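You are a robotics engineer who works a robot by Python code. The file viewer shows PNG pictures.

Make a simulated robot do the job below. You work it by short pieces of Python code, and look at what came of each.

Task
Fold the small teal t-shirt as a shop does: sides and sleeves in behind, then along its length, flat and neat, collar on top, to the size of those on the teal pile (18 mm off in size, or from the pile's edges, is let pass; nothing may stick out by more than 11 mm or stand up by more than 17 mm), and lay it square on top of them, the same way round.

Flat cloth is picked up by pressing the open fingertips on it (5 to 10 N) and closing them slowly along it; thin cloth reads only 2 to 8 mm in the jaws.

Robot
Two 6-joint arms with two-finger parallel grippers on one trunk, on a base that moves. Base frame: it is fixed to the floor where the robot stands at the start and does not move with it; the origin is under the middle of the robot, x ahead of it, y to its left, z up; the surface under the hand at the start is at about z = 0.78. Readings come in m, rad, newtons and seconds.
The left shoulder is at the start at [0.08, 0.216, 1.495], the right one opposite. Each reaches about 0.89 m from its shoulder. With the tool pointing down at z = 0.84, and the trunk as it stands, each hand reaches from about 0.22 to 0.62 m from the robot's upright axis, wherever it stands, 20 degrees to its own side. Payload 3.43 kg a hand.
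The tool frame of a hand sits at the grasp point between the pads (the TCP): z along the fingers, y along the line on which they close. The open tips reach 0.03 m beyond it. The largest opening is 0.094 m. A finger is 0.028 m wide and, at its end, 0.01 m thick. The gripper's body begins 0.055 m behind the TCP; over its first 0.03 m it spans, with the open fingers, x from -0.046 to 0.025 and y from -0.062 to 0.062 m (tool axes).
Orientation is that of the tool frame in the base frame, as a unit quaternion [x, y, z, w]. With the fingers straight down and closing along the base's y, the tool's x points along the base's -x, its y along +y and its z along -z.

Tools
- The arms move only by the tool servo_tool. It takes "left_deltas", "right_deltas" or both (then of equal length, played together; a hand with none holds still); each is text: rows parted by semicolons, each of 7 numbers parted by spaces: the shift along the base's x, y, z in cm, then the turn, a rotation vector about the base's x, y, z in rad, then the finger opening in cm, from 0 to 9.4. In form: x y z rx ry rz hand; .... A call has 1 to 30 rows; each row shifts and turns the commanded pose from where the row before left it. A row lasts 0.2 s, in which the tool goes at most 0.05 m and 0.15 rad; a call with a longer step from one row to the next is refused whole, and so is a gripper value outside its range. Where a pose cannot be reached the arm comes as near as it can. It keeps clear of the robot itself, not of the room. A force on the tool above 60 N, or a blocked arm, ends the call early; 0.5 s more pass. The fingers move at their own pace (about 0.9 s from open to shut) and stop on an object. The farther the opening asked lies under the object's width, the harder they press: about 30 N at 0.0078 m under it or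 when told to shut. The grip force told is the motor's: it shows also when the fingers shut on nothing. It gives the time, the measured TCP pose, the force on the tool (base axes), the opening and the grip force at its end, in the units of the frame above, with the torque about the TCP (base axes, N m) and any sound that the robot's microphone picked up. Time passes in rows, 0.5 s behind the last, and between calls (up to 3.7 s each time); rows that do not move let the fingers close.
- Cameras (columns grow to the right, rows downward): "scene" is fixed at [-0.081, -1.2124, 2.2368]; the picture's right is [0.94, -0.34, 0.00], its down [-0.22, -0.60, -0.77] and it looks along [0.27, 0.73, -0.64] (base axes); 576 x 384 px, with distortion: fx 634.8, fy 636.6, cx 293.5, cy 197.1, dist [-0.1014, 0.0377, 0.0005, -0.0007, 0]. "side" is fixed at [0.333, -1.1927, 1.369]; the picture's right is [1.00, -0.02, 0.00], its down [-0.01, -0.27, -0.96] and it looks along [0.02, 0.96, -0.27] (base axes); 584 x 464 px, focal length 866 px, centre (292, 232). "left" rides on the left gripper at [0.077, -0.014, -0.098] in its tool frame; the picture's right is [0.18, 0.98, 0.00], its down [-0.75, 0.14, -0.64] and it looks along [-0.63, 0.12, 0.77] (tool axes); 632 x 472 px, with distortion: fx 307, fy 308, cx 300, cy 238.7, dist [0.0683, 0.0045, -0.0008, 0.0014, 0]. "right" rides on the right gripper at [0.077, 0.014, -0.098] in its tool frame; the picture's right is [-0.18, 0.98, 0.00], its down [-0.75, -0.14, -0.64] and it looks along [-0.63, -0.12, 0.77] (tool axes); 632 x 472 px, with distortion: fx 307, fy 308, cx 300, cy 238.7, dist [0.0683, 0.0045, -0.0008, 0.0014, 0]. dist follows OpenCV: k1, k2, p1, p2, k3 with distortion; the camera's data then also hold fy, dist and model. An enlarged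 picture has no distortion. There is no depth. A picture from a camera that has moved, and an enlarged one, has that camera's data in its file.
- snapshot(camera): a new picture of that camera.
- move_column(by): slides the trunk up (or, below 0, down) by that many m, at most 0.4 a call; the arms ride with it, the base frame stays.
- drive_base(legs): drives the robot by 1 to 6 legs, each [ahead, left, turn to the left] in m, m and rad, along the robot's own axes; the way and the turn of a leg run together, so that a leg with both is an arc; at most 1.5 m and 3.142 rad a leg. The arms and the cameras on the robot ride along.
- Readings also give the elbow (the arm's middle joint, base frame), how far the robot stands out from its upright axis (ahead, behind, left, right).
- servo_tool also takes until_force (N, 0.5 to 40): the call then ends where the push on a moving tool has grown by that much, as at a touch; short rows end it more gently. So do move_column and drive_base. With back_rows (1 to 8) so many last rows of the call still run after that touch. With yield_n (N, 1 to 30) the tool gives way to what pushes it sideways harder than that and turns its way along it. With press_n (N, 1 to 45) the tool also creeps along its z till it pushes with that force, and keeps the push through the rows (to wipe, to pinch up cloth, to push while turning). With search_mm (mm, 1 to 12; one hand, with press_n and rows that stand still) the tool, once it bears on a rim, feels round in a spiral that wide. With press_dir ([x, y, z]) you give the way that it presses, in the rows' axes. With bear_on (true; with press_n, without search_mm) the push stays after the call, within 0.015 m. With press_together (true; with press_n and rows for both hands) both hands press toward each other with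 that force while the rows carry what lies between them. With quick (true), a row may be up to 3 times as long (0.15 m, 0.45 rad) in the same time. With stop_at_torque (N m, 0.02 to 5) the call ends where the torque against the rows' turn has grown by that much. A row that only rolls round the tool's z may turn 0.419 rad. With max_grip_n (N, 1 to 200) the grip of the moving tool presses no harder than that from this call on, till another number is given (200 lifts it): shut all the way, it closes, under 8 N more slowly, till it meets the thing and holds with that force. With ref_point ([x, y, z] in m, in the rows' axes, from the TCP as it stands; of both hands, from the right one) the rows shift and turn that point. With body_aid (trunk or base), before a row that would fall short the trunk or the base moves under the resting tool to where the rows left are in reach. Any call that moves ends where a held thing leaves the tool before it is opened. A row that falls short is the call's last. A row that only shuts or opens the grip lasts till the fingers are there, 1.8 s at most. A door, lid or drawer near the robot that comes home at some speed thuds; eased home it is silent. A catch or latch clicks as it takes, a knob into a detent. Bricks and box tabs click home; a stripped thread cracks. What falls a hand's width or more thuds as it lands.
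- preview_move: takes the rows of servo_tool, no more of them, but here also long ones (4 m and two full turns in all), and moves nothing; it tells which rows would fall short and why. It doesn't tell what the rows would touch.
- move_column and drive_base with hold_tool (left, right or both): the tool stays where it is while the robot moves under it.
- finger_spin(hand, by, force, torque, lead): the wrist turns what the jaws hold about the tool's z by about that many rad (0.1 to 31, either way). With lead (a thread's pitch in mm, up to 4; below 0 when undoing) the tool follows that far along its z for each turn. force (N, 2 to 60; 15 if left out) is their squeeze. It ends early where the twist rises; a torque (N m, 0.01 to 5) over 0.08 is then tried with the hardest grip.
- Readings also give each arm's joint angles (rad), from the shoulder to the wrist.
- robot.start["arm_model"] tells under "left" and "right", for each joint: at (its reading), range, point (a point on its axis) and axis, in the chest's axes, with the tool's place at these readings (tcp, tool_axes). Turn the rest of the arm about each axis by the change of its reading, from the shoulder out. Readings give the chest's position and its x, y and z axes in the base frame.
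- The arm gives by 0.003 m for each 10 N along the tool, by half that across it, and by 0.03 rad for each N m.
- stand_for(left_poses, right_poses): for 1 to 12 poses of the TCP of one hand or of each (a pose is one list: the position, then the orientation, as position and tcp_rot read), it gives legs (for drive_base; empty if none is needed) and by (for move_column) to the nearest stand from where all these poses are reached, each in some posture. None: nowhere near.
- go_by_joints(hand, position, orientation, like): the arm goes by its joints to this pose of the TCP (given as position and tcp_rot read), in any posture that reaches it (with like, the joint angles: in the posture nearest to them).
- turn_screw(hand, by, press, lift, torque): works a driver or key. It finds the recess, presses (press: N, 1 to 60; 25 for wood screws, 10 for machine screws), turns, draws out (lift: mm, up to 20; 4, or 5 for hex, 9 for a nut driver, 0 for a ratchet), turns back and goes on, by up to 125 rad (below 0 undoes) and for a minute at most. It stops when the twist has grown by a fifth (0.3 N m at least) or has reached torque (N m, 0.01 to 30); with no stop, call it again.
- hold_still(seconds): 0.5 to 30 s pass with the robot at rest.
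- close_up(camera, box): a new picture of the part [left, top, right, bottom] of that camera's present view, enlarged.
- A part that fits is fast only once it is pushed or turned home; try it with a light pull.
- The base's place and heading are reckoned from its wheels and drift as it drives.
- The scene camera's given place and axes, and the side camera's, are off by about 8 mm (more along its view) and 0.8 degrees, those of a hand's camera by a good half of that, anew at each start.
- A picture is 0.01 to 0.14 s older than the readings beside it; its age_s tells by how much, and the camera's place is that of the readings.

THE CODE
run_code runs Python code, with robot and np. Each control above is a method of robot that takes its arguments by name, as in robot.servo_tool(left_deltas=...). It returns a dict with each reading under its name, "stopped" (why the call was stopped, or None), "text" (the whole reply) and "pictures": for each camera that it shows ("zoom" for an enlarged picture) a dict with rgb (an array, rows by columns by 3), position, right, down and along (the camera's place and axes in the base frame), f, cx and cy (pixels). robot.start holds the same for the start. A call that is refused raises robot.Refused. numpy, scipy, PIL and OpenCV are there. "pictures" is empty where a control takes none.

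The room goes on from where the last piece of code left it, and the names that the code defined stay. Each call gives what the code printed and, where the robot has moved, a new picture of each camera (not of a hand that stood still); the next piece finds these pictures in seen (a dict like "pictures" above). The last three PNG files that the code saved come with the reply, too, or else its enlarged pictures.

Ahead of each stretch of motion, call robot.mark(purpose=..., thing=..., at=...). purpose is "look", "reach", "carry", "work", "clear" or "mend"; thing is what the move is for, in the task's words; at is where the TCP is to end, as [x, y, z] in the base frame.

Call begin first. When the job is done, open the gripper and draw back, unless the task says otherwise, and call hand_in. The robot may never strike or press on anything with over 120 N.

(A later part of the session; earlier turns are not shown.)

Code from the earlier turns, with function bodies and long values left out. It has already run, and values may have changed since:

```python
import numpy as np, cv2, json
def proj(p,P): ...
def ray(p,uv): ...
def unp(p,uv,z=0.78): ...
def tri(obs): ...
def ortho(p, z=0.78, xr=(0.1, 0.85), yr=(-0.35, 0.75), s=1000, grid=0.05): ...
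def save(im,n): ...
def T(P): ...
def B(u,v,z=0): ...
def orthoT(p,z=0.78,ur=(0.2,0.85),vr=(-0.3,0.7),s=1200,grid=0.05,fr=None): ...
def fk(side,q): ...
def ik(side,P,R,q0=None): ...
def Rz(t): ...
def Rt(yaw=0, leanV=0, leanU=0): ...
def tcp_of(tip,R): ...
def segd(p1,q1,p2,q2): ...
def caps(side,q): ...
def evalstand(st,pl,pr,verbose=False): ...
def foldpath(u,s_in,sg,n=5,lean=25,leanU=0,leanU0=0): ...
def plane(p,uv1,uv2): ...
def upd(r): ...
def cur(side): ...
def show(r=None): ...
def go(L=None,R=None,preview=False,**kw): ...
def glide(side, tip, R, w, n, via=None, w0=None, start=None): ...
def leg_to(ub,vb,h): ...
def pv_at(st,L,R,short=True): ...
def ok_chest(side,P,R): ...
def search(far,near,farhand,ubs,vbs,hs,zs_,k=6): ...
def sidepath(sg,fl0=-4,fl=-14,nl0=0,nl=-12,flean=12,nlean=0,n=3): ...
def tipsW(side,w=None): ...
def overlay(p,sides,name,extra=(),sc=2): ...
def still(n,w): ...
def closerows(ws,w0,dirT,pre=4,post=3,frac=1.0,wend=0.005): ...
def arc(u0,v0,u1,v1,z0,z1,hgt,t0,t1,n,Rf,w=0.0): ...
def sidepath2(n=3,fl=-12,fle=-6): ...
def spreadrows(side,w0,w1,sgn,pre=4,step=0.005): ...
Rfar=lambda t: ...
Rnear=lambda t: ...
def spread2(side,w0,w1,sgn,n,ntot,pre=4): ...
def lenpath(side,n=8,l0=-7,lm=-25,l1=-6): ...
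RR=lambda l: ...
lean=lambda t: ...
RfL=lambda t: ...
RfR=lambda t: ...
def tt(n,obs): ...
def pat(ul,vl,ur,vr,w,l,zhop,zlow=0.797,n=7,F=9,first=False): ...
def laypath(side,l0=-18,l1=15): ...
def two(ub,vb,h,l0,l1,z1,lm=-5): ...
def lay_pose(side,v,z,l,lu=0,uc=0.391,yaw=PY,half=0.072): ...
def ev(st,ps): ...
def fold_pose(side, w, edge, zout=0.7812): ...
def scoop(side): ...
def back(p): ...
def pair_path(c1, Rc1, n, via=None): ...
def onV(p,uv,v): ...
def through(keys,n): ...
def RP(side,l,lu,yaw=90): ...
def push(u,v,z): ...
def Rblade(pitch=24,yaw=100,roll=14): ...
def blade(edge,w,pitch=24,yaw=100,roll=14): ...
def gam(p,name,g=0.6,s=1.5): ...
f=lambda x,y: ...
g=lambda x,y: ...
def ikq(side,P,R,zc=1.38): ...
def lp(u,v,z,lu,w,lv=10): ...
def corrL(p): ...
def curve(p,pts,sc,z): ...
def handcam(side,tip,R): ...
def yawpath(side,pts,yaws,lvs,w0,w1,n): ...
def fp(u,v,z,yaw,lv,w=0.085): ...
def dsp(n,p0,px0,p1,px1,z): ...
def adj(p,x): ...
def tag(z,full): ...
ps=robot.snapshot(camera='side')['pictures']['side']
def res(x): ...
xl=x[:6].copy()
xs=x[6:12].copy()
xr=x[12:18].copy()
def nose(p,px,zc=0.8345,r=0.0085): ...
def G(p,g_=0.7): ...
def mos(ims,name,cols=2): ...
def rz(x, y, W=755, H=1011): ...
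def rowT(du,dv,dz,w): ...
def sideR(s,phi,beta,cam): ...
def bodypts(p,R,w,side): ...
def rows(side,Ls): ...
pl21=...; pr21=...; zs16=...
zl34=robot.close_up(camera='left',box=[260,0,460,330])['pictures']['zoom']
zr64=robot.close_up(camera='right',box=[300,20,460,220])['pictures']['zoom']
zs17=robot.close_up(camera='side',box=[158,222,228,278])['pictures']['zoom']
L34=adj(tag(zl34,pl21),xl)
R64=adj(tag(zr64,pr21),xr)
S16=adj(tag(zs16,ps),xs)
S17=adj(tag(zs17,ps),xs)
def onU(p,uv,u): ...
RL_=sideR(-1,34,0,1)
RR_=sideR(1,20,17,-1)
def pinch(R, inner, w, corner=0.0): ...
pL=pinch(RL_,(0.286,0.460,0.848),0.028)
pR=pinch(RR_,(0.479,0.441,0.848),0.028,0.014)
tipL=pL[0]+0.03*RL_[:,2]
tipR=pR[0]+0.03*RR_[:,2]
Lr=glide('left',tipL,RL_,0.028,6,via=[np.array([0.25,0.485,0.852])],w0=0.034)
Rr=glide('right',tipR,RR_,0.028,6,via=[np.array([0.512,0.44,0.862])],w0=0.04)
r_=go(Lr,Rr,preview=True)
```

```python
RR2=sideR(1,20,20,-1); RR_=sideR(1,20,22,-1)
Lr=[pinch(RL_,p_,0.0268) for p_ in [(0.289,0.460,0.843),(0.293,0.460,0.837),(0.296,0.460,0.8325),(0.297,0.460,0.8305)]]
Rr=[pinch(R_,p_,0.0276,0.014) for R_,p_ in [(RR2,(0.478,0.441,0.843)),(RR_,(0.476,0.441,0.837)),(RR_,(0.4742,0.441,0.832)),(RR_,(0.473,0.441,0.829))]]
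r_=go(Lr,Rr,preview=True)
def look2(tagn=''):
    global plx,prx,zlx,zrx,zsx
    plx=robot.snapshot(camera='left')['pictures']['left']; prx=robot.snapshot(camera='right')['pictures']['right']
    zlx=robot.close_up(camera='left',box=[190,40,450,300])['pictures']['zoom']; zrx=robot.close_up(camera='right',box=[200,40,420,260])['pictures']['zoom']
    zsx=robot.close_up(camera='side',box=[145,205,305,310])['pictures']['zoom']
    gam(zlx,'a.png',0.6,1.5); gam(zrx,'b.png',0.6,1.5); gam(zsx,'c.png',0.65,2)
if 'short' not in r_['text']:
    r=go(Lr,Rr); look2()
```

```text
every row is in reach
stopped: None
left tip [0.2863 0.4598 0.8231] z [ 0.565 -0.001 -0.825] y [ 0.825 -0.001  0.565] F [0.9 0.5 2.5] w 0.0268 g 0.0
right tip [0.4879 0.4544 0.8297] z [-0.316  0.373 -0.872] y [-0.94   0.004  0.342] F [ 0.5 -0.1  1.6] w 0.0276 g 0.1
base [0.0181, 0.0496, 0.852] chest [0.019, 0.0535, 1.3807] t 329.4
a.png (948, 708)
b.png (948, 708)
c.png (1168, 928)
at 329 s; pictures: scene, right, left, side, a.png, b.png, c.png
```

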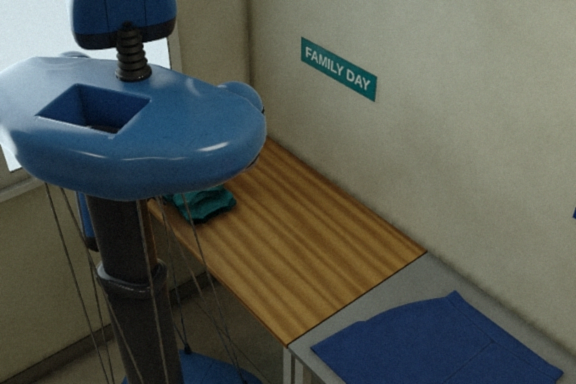

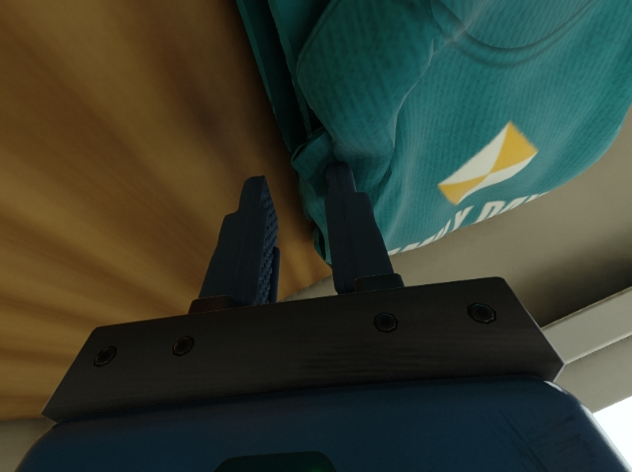

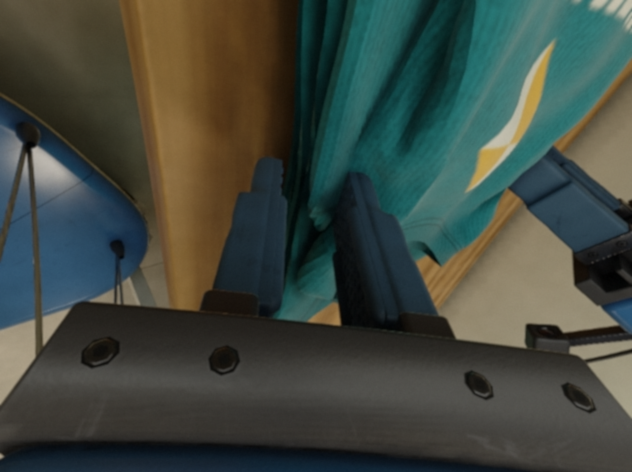

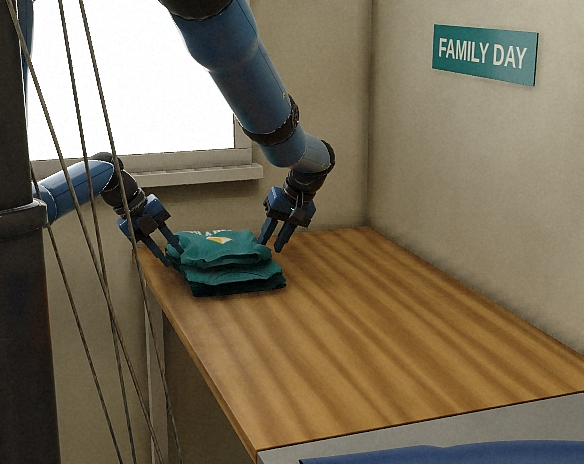

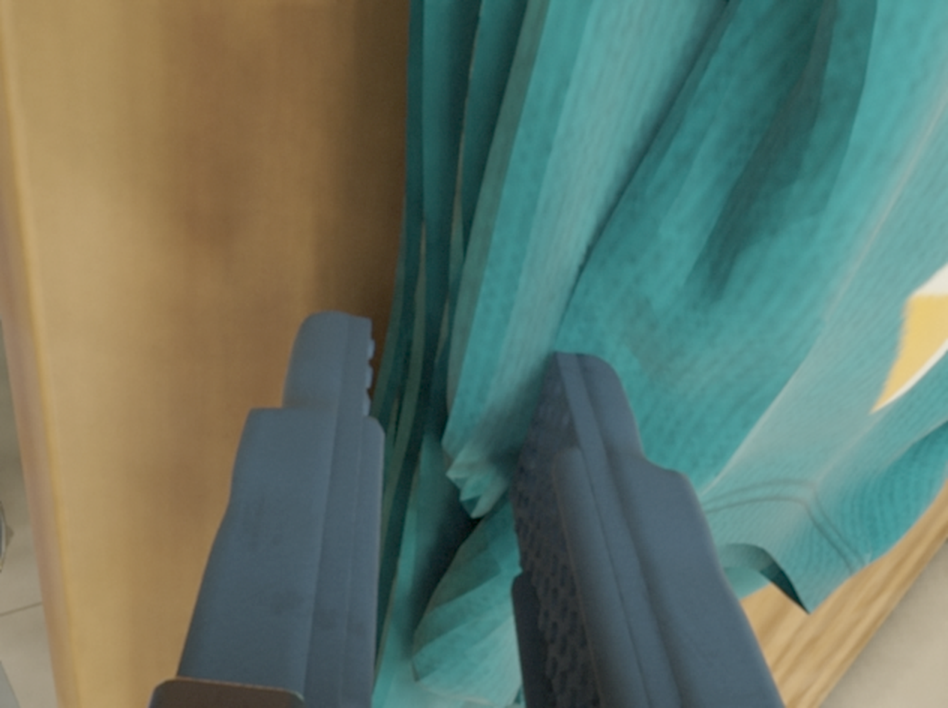

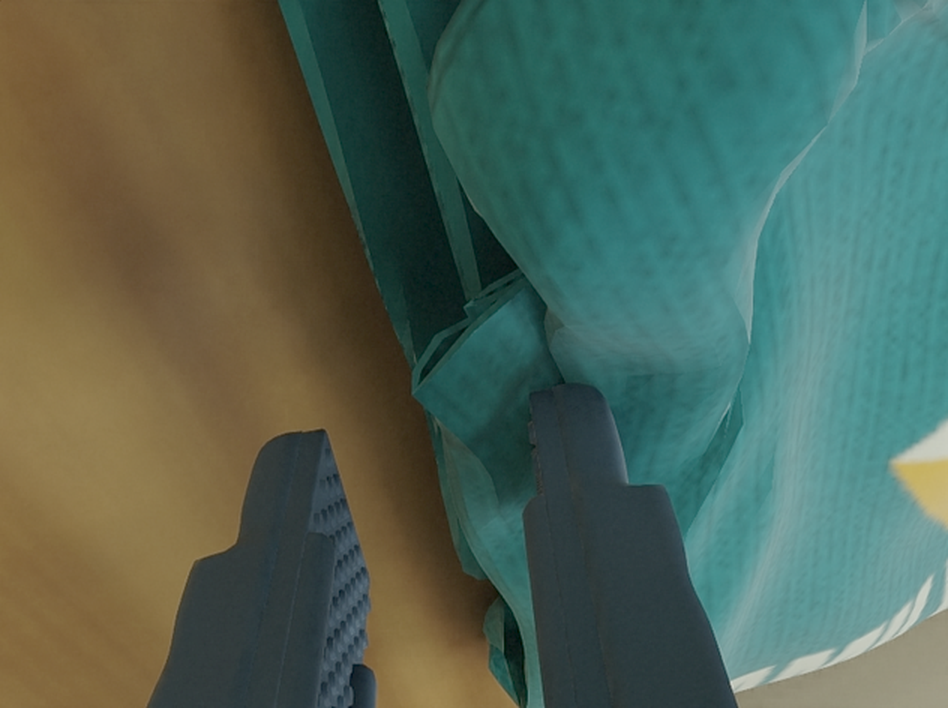

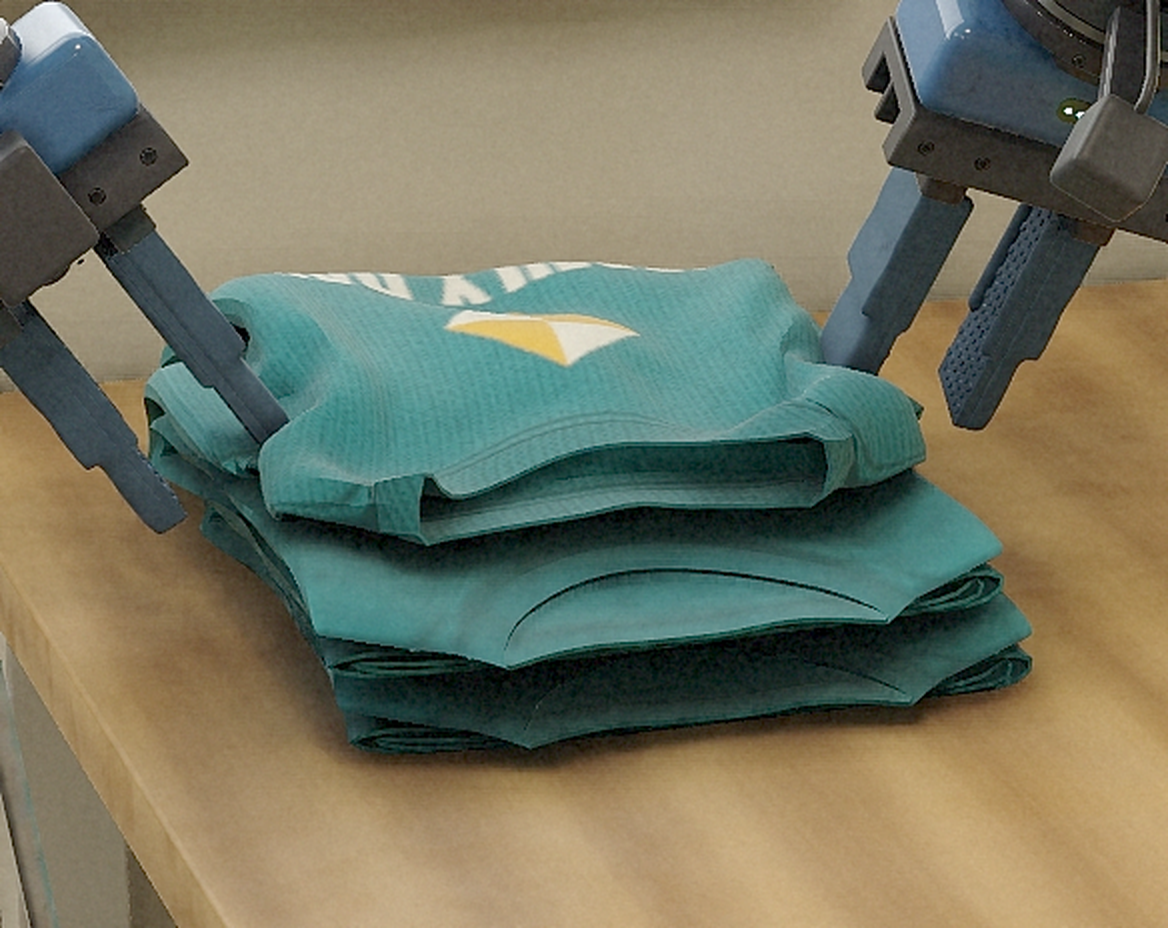

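```python
wg=[0.0268,0.0235,0.0195,0.0155,0.012,0.008,0.005,0.004]   # opening that the pose allows for
wc=[0.023,0.019,0.015,0.012,0.0,0.0,0.0,0.0]                # opening asked
Lr=[]; Rr=[]
for i_,(w1,w2) in enumerate(zip(wg,wc)):
    s_=i_/7
    p_=pinch(RL_,(0.297-0.0015*s_,0.460,0.8303+0.0004*s_),w1); Lr.append((p_[0],p_[1],w2))
    p_=pinch(RR_,(0.473+0.001*s_,0.441,0.8288),w1,0.014); Rr.append((p_[0],p_[1],w2))
r=go(Lr,Rr); look2()
```

```text
stopped: None
left tip [0.2937 0.4597 0.8294] z [ 0.556  0.001 -0.831] y [0.831 0.006 0.556] F [-0.9  1.7  1.9] w 0.0036 g 2.8
right tip [0.4782 0.4543 0.8328] z [-0.317  0.372 -0.872] y [-0.94  -0.003  0.341] F [ 2.2 -1.3  0.7] w 0.0016 g 30.3
base [0.0181, 0.0496, 0.852] chest [0.0192, 0.0537, 1.3807] t 331.5
a.png (948, 708)
b.png (948, 708)
c.png (1168, 928)
at 332 s; pictures: scene, right, left, side, a.png, b.png, c.png
```

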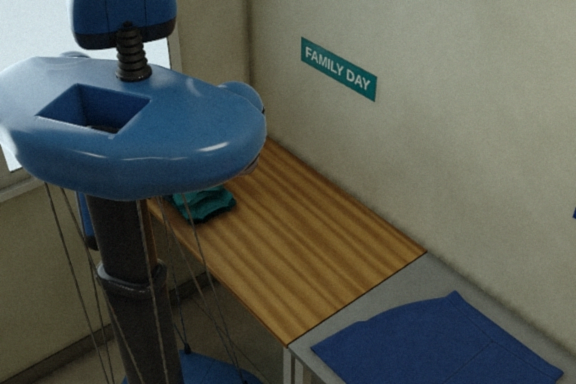

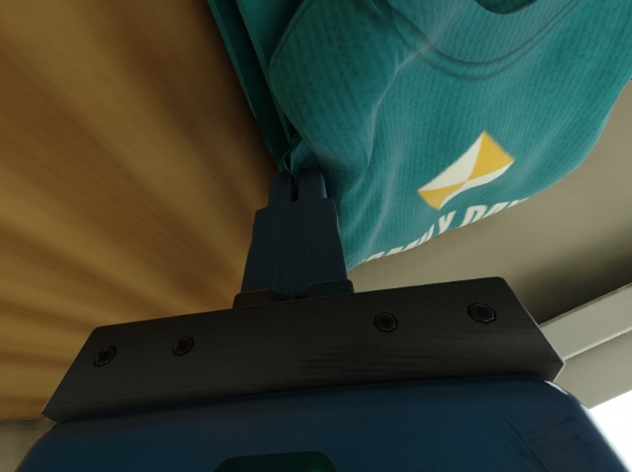

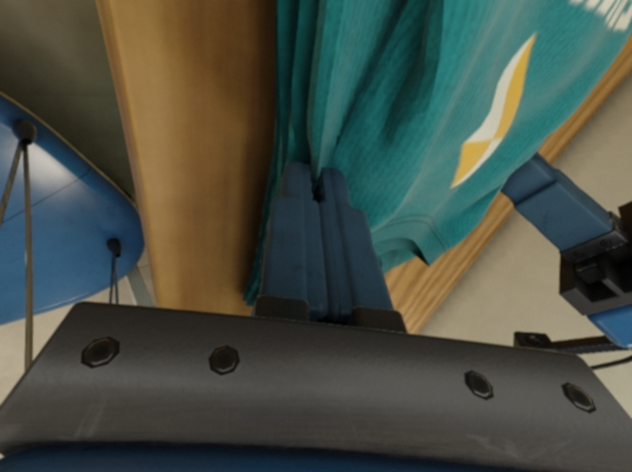

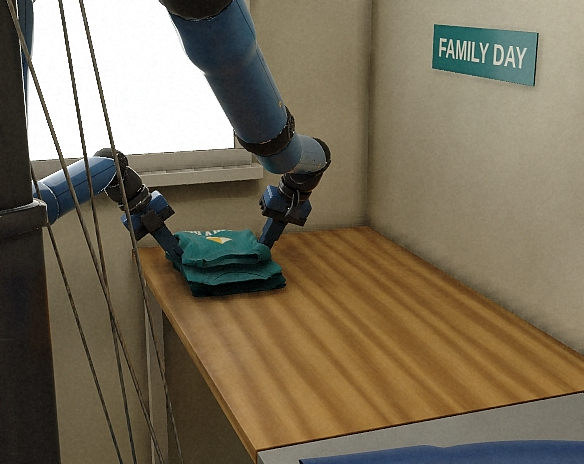

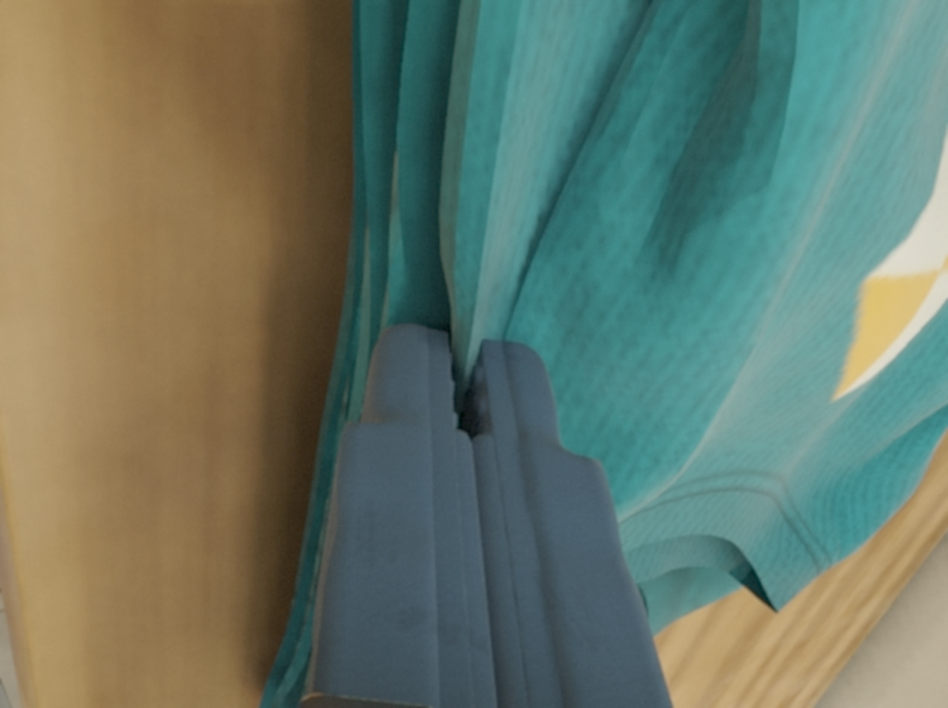

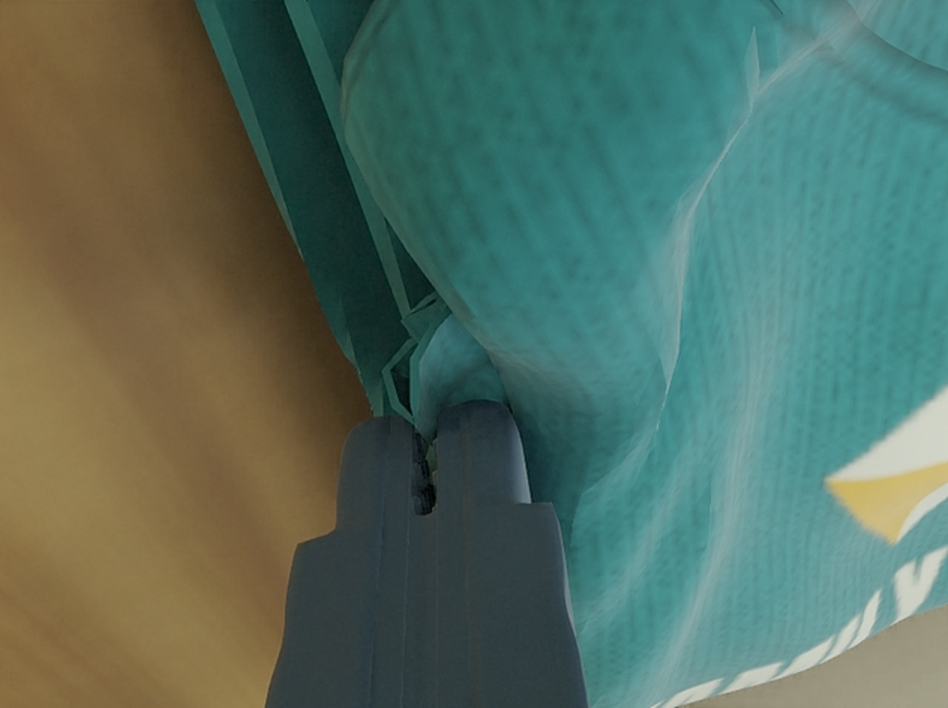

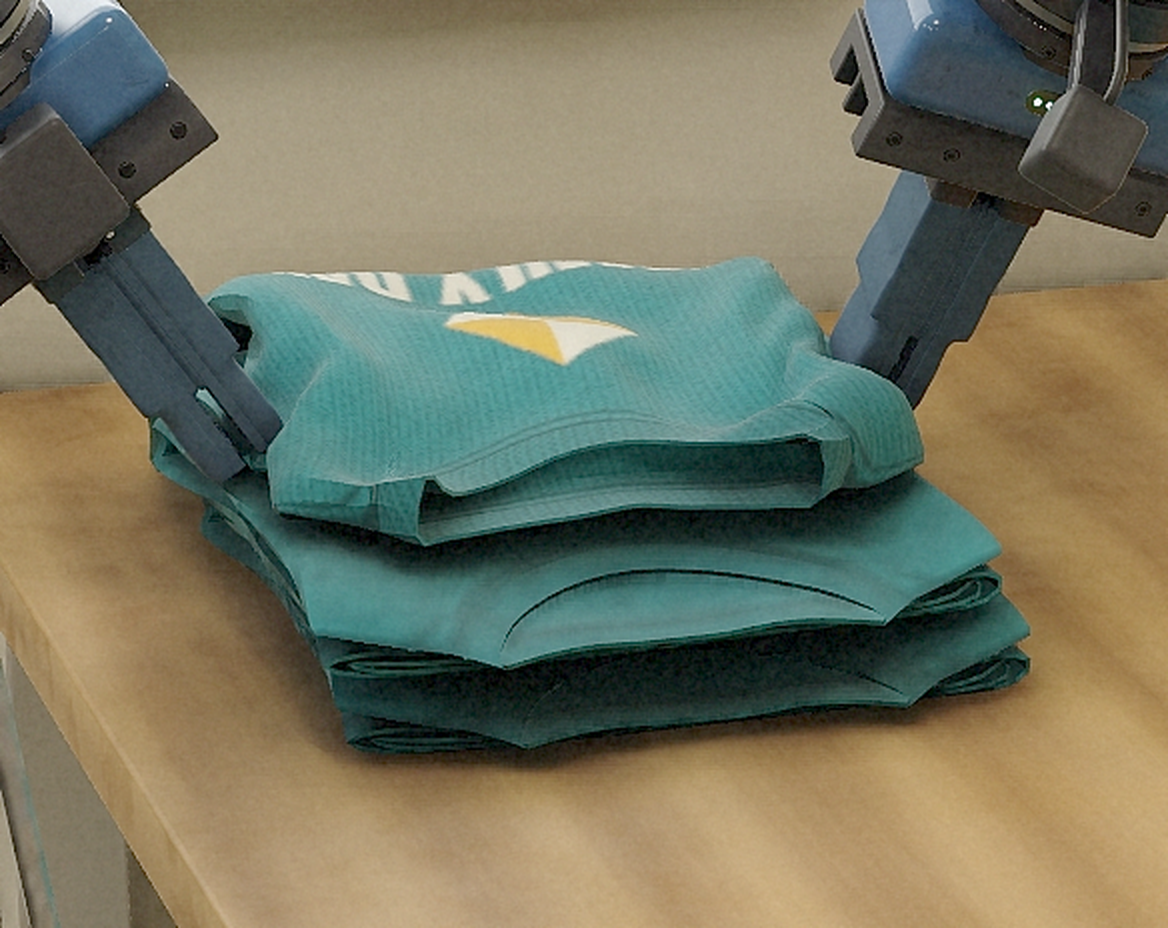

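```python
robot.mark(purpose='mend',thing='small teal t-shirt',at=list(B(0.279,0.377,0.858)))
pL0,RL0=cur('left'); pR0,RR0=cur('right')
ds=[(0,0,0.001),(0,-0.002,0.003),(0.0002,-0.008,0.004),(0.0004,-0.016,0.004),(0.0006,-0.025,0.004),(0.0008,-0.032,0.004),(0.0009,-0.035,0.004)]
Lr=[(pL0+np.array(d_),RL0,0.0) for d_ in ds]; Rr=[(pR0+np.array(d_),RR0,0.0) for d_ in ds]
r=go(Lr,Rr,max_grip_n=20); look2()
```

```text
stopped: None
left tip [0.2951 0.4251 0.8336] z [ 0.554  0.002 -0.832] y [0.832 0.006 0.554] F [-0.1  0.8 -0.1] w 0.0024 g 17.3
right tip [0.4786 0.4194 0.8363] z [-0.317  0.372 -0.872] y [-0.94  -0.003  0.341] F [ 0.3 -0.3 -0.3] w 0.002 g 18.5
base [0.0181, 0.0496, 0.852] chest [0.019, 0.0538, 1.3807] t 333.4
a.png (948, 708)
b.png (948, 708)
c.png (1168, 928)
at 334 s; pictures: scene, right, left, side, a.png, b.png, c.png
```

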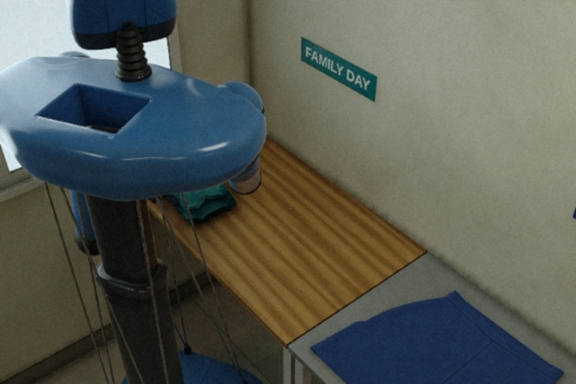

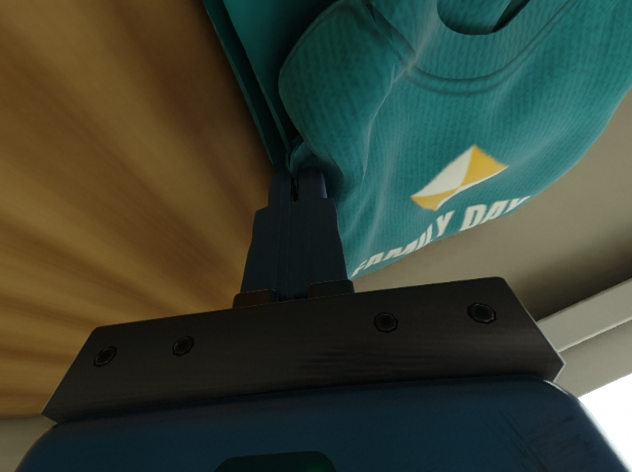

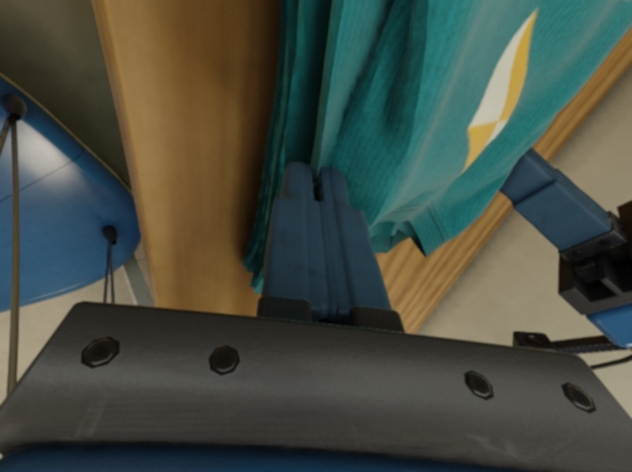

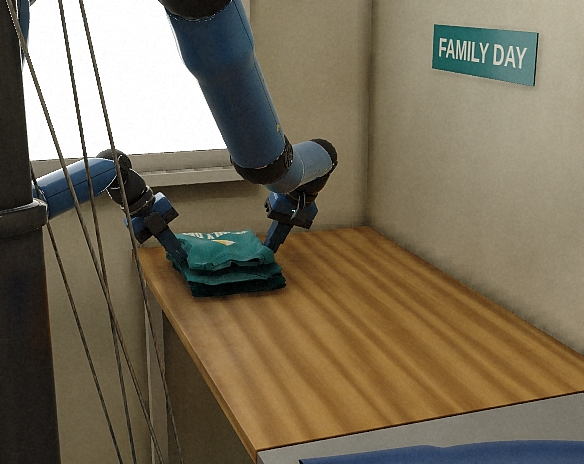

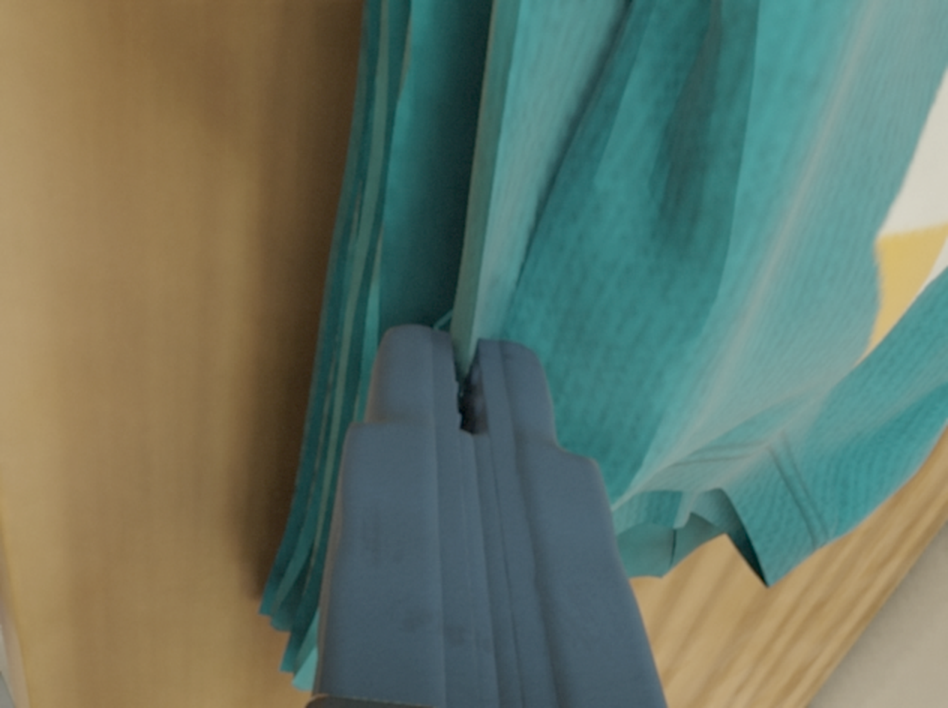

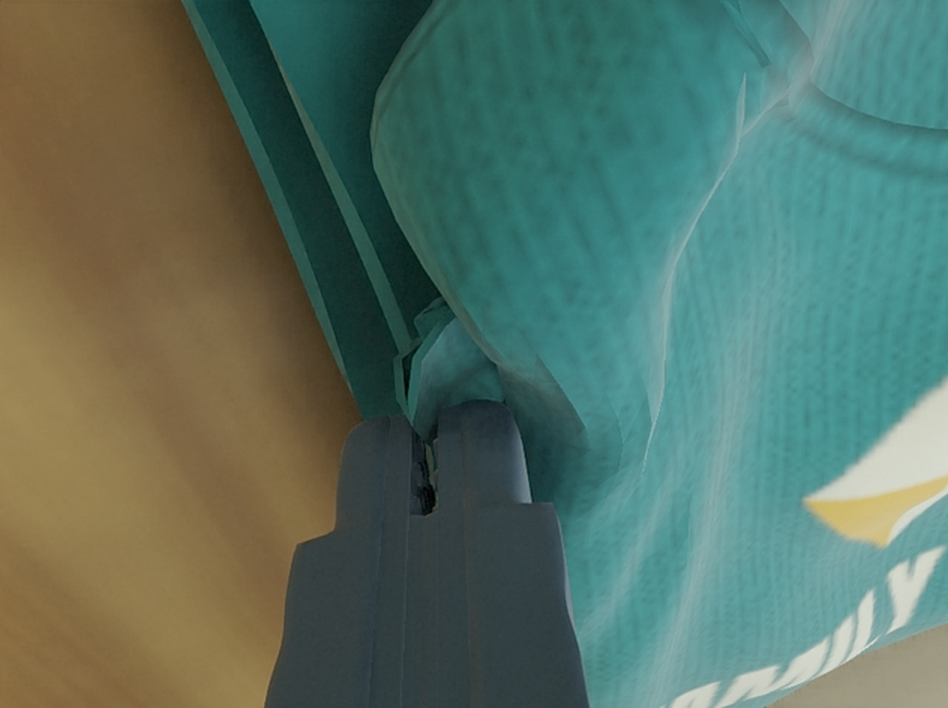

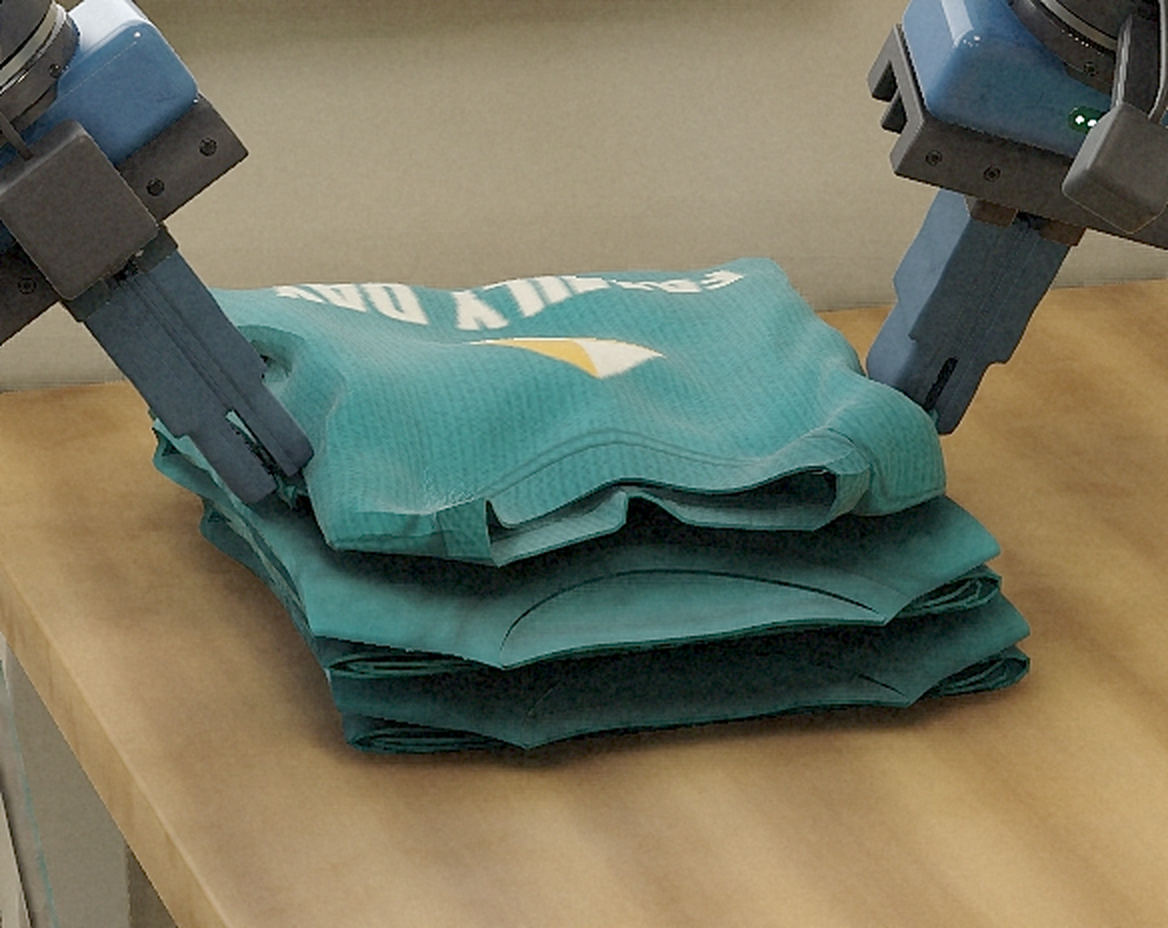

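```python
pL0,RL0=cur('left'); pR0,RR0=cur('right')
ss=[0.06,0.2,0.38,0.57,0.75,0.9,0.98,1.0]; dz=[0,0,0,0,0,0,-0.001,-0.002]
Lr=[(pL0+np.array([-0.002*s_,-0.050*s_,z_]),RL0,0.0) for s_,z_ in zip(ss,dz)]
Rr=[(pR0+np.array([0.0035*s_,-0.0475*s_,z_]),RR0,0.0) for s_,z_ in zip(ss,dz)]
r_=go(Lr,Rr,preview=True)
if 'short' not in r_['text']:
    r=go(Lr,Rr); look2(); gam(plx,'a.png',0.7,1.5); gam(prx,'b.png',0.7,1.5)
```

```text
every row is in reach
stopped: None
left tip [0.2926 0.3754 0.8315] z [ 0.557  0.004 -0.831] y [0.831 0.005 0.557] F [0.3 2.4 2.1] w 0.0024 g 17.4
right tip [0.4823 0.3719 0.835 ] z [-0.315  0.373 -0.872] y [-0.941 -0.002  0.339] F [-0.1 -0.7  1.1] w 0.002 g 18.1
base [0.0181, 0.0496, 0.852] chest [0.0189, 0.0538, 1.3807] t 335.6
a.png (948, 708)
b.png (948, 708)
c.png (1168, 928)
a.png (948, 708)
b.png (948, 708)
at 336 s; pictures: scene, right, left, side, c.png, a.png, b.png
```

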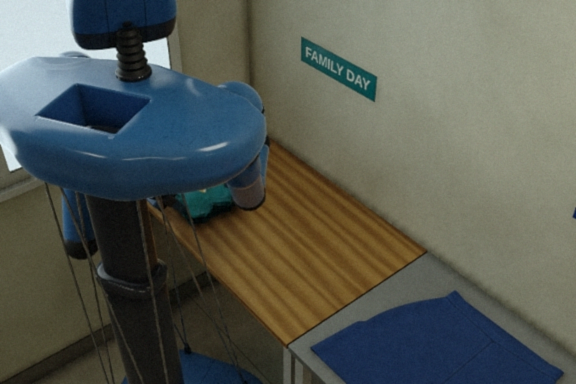

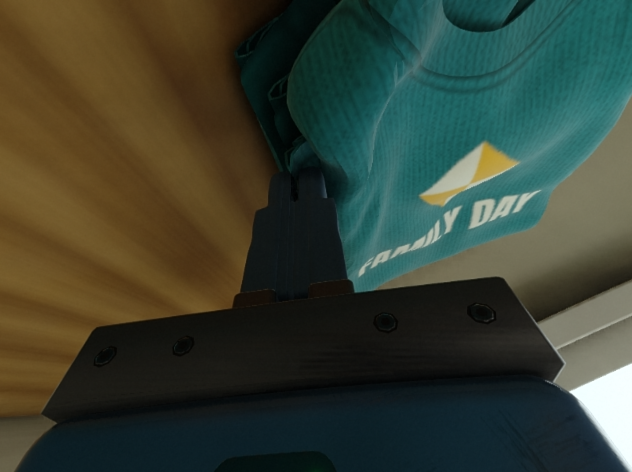

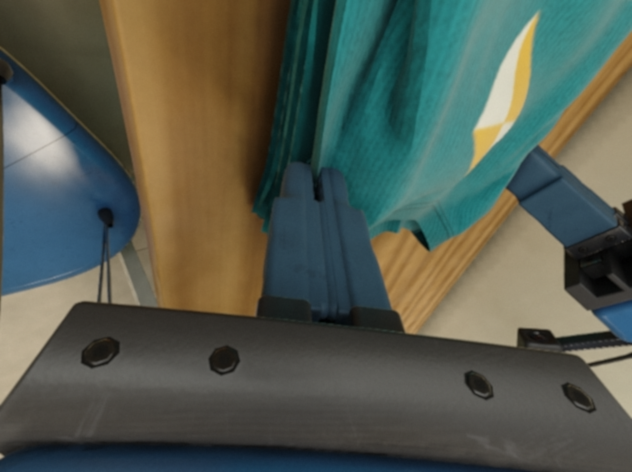

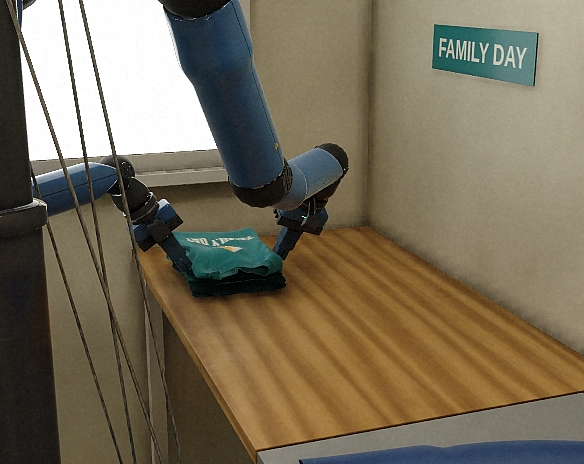

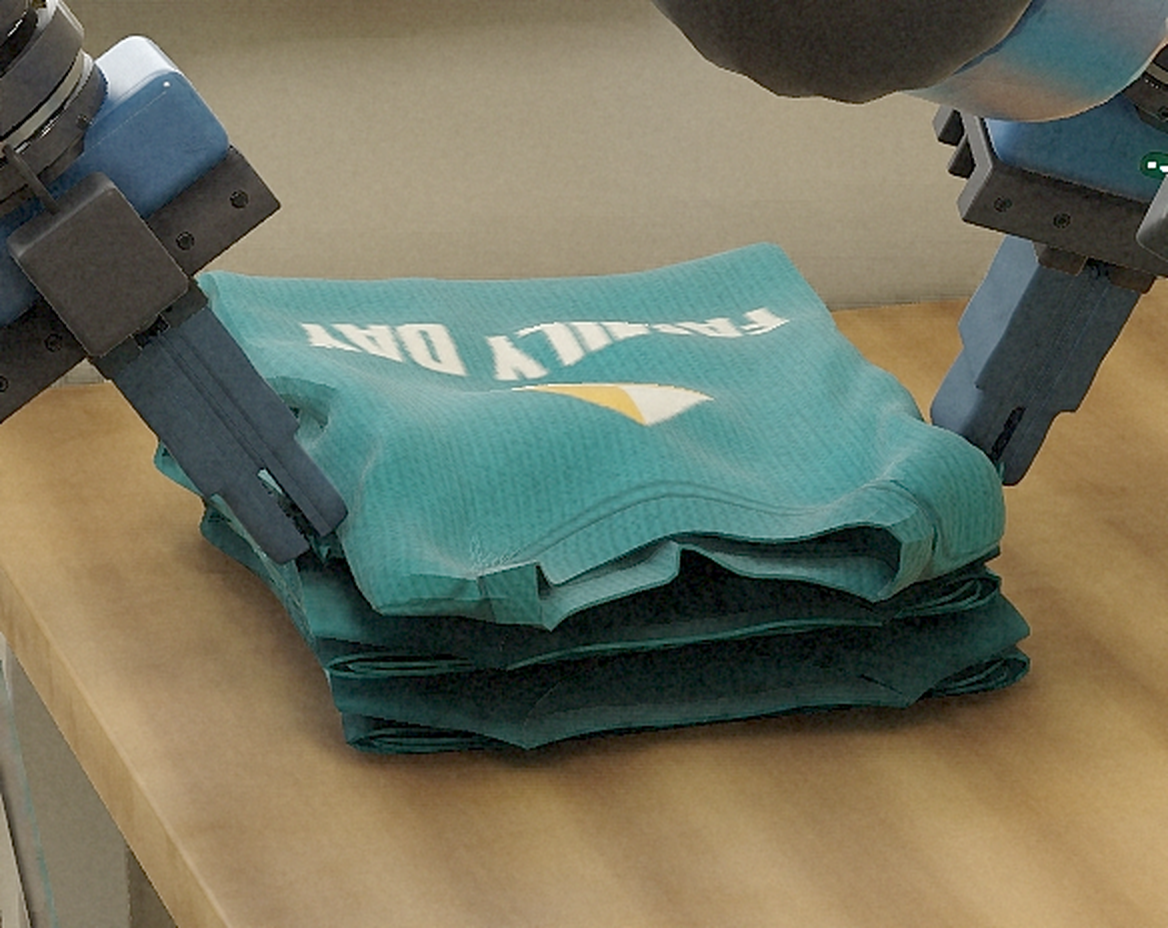

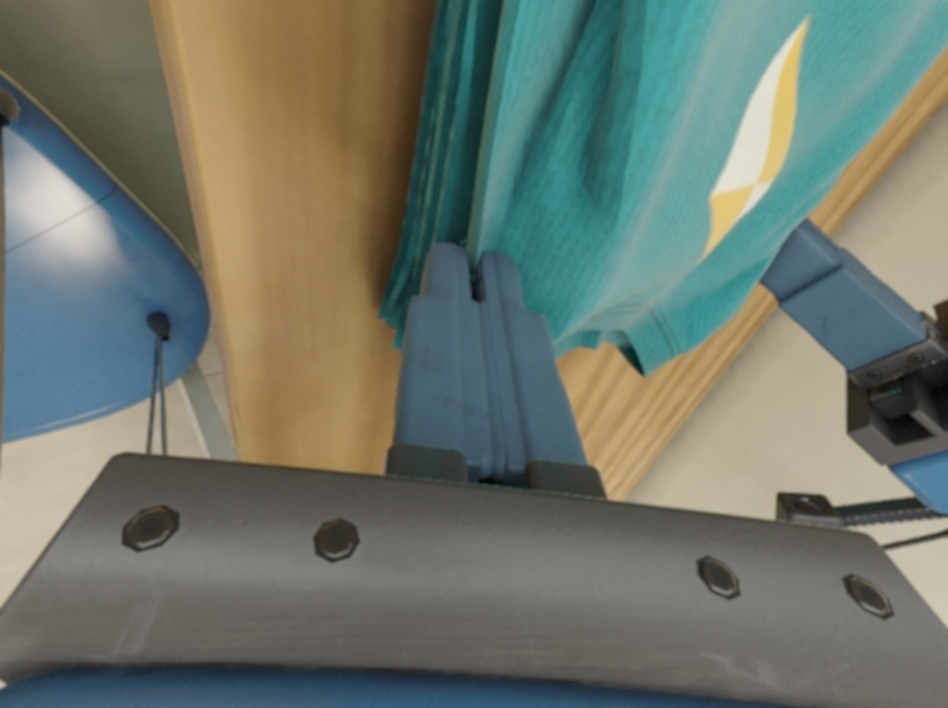

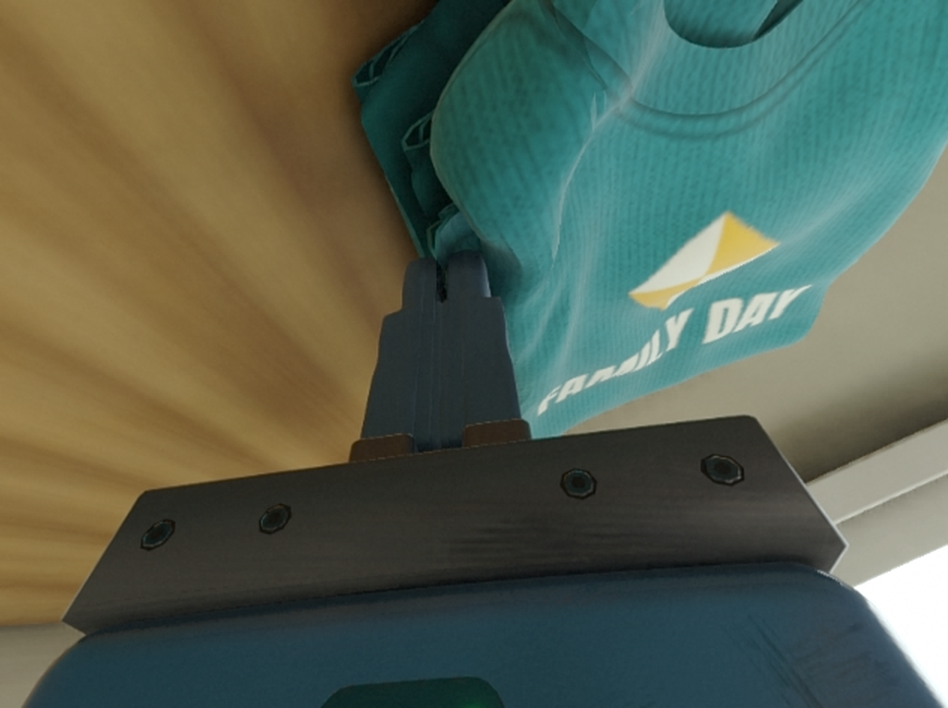

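```python
robot.mark(purpose='mend',thing='small teal t-shirt',at=list(B(0.385,0.50,0.935)))
pL0,RL0=cur('left'); tip0=pL0+0.03*RL0[:,2]; zt=RL0[:,2]; yt=RL0[:,1]
Lr=[(pL0,RL0,0.015),(pL0-0.001*yt,RL0,0.015),(pL0-0.003*yt,RL0,0.015),(pL0-0.004*yt-0.004*zt,RL0,0.015),(pL0-0.005*yt-0.014*zt,RL0,0.015),(pL0-0.005*yt-0.028*zt,RL0,0.018)]
st=Lr[-1][0]+0.03*zt
for s_,p_ in zip([0.1,0.25,0.43,0.62,0.8,0.93,1.0,1.0],[(0.272,0.378,0.868),(0.277,0.387,0.884),(0.292,0.405,0.897),(0.315,0.430,0.904),(0.341,0.456,0.905),(0.364,0.479,0.905),(0.379,0.494,0.905),(0.385,0.500,0.905)]):
    R_=sideR(-1,34*(1-s_),0,1); Lr.append((tcp_of(np.array(p_),R_),R_,0.02+0.05*s_))
print(np.round(st,3))
r_=go(Lr,None,preview=True)
if 'short' not in r_['text']:
    r=go(Lr,None); look2(); gam(plx,'a.png',0.8,1.5); gam(prx,'b.png',0.7,1.5)
```

```text
[0.273 0.375 0.852]
every row is in reach
stopped: None
left tip [0.385  0.5002 0.9054] z [ 0.  0. -1.] y [ 1.    -0.001  0.   ] F [-0.5 -0.3  1.5] w 0.0704 g 0.0
right tip [0.4821 0.3716 0.8349] z [-0.317  0.372 -0.872] y [-0.94  -0.003  0.341] F [ 0.1 -1.3  1. ] w 0.002 g 18.3
base [0.0181, 0.0496, 0.852] chest [0.019, 0.0537, 1.3807] t 339.2
a.png (948, 708)
b.png (948, 708)
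c.png (1168, 928)
a.png (948, 708)
b.png (948, 708)
at 339 s; pictures: scene, left, side, c.png, a.png, b.png
```

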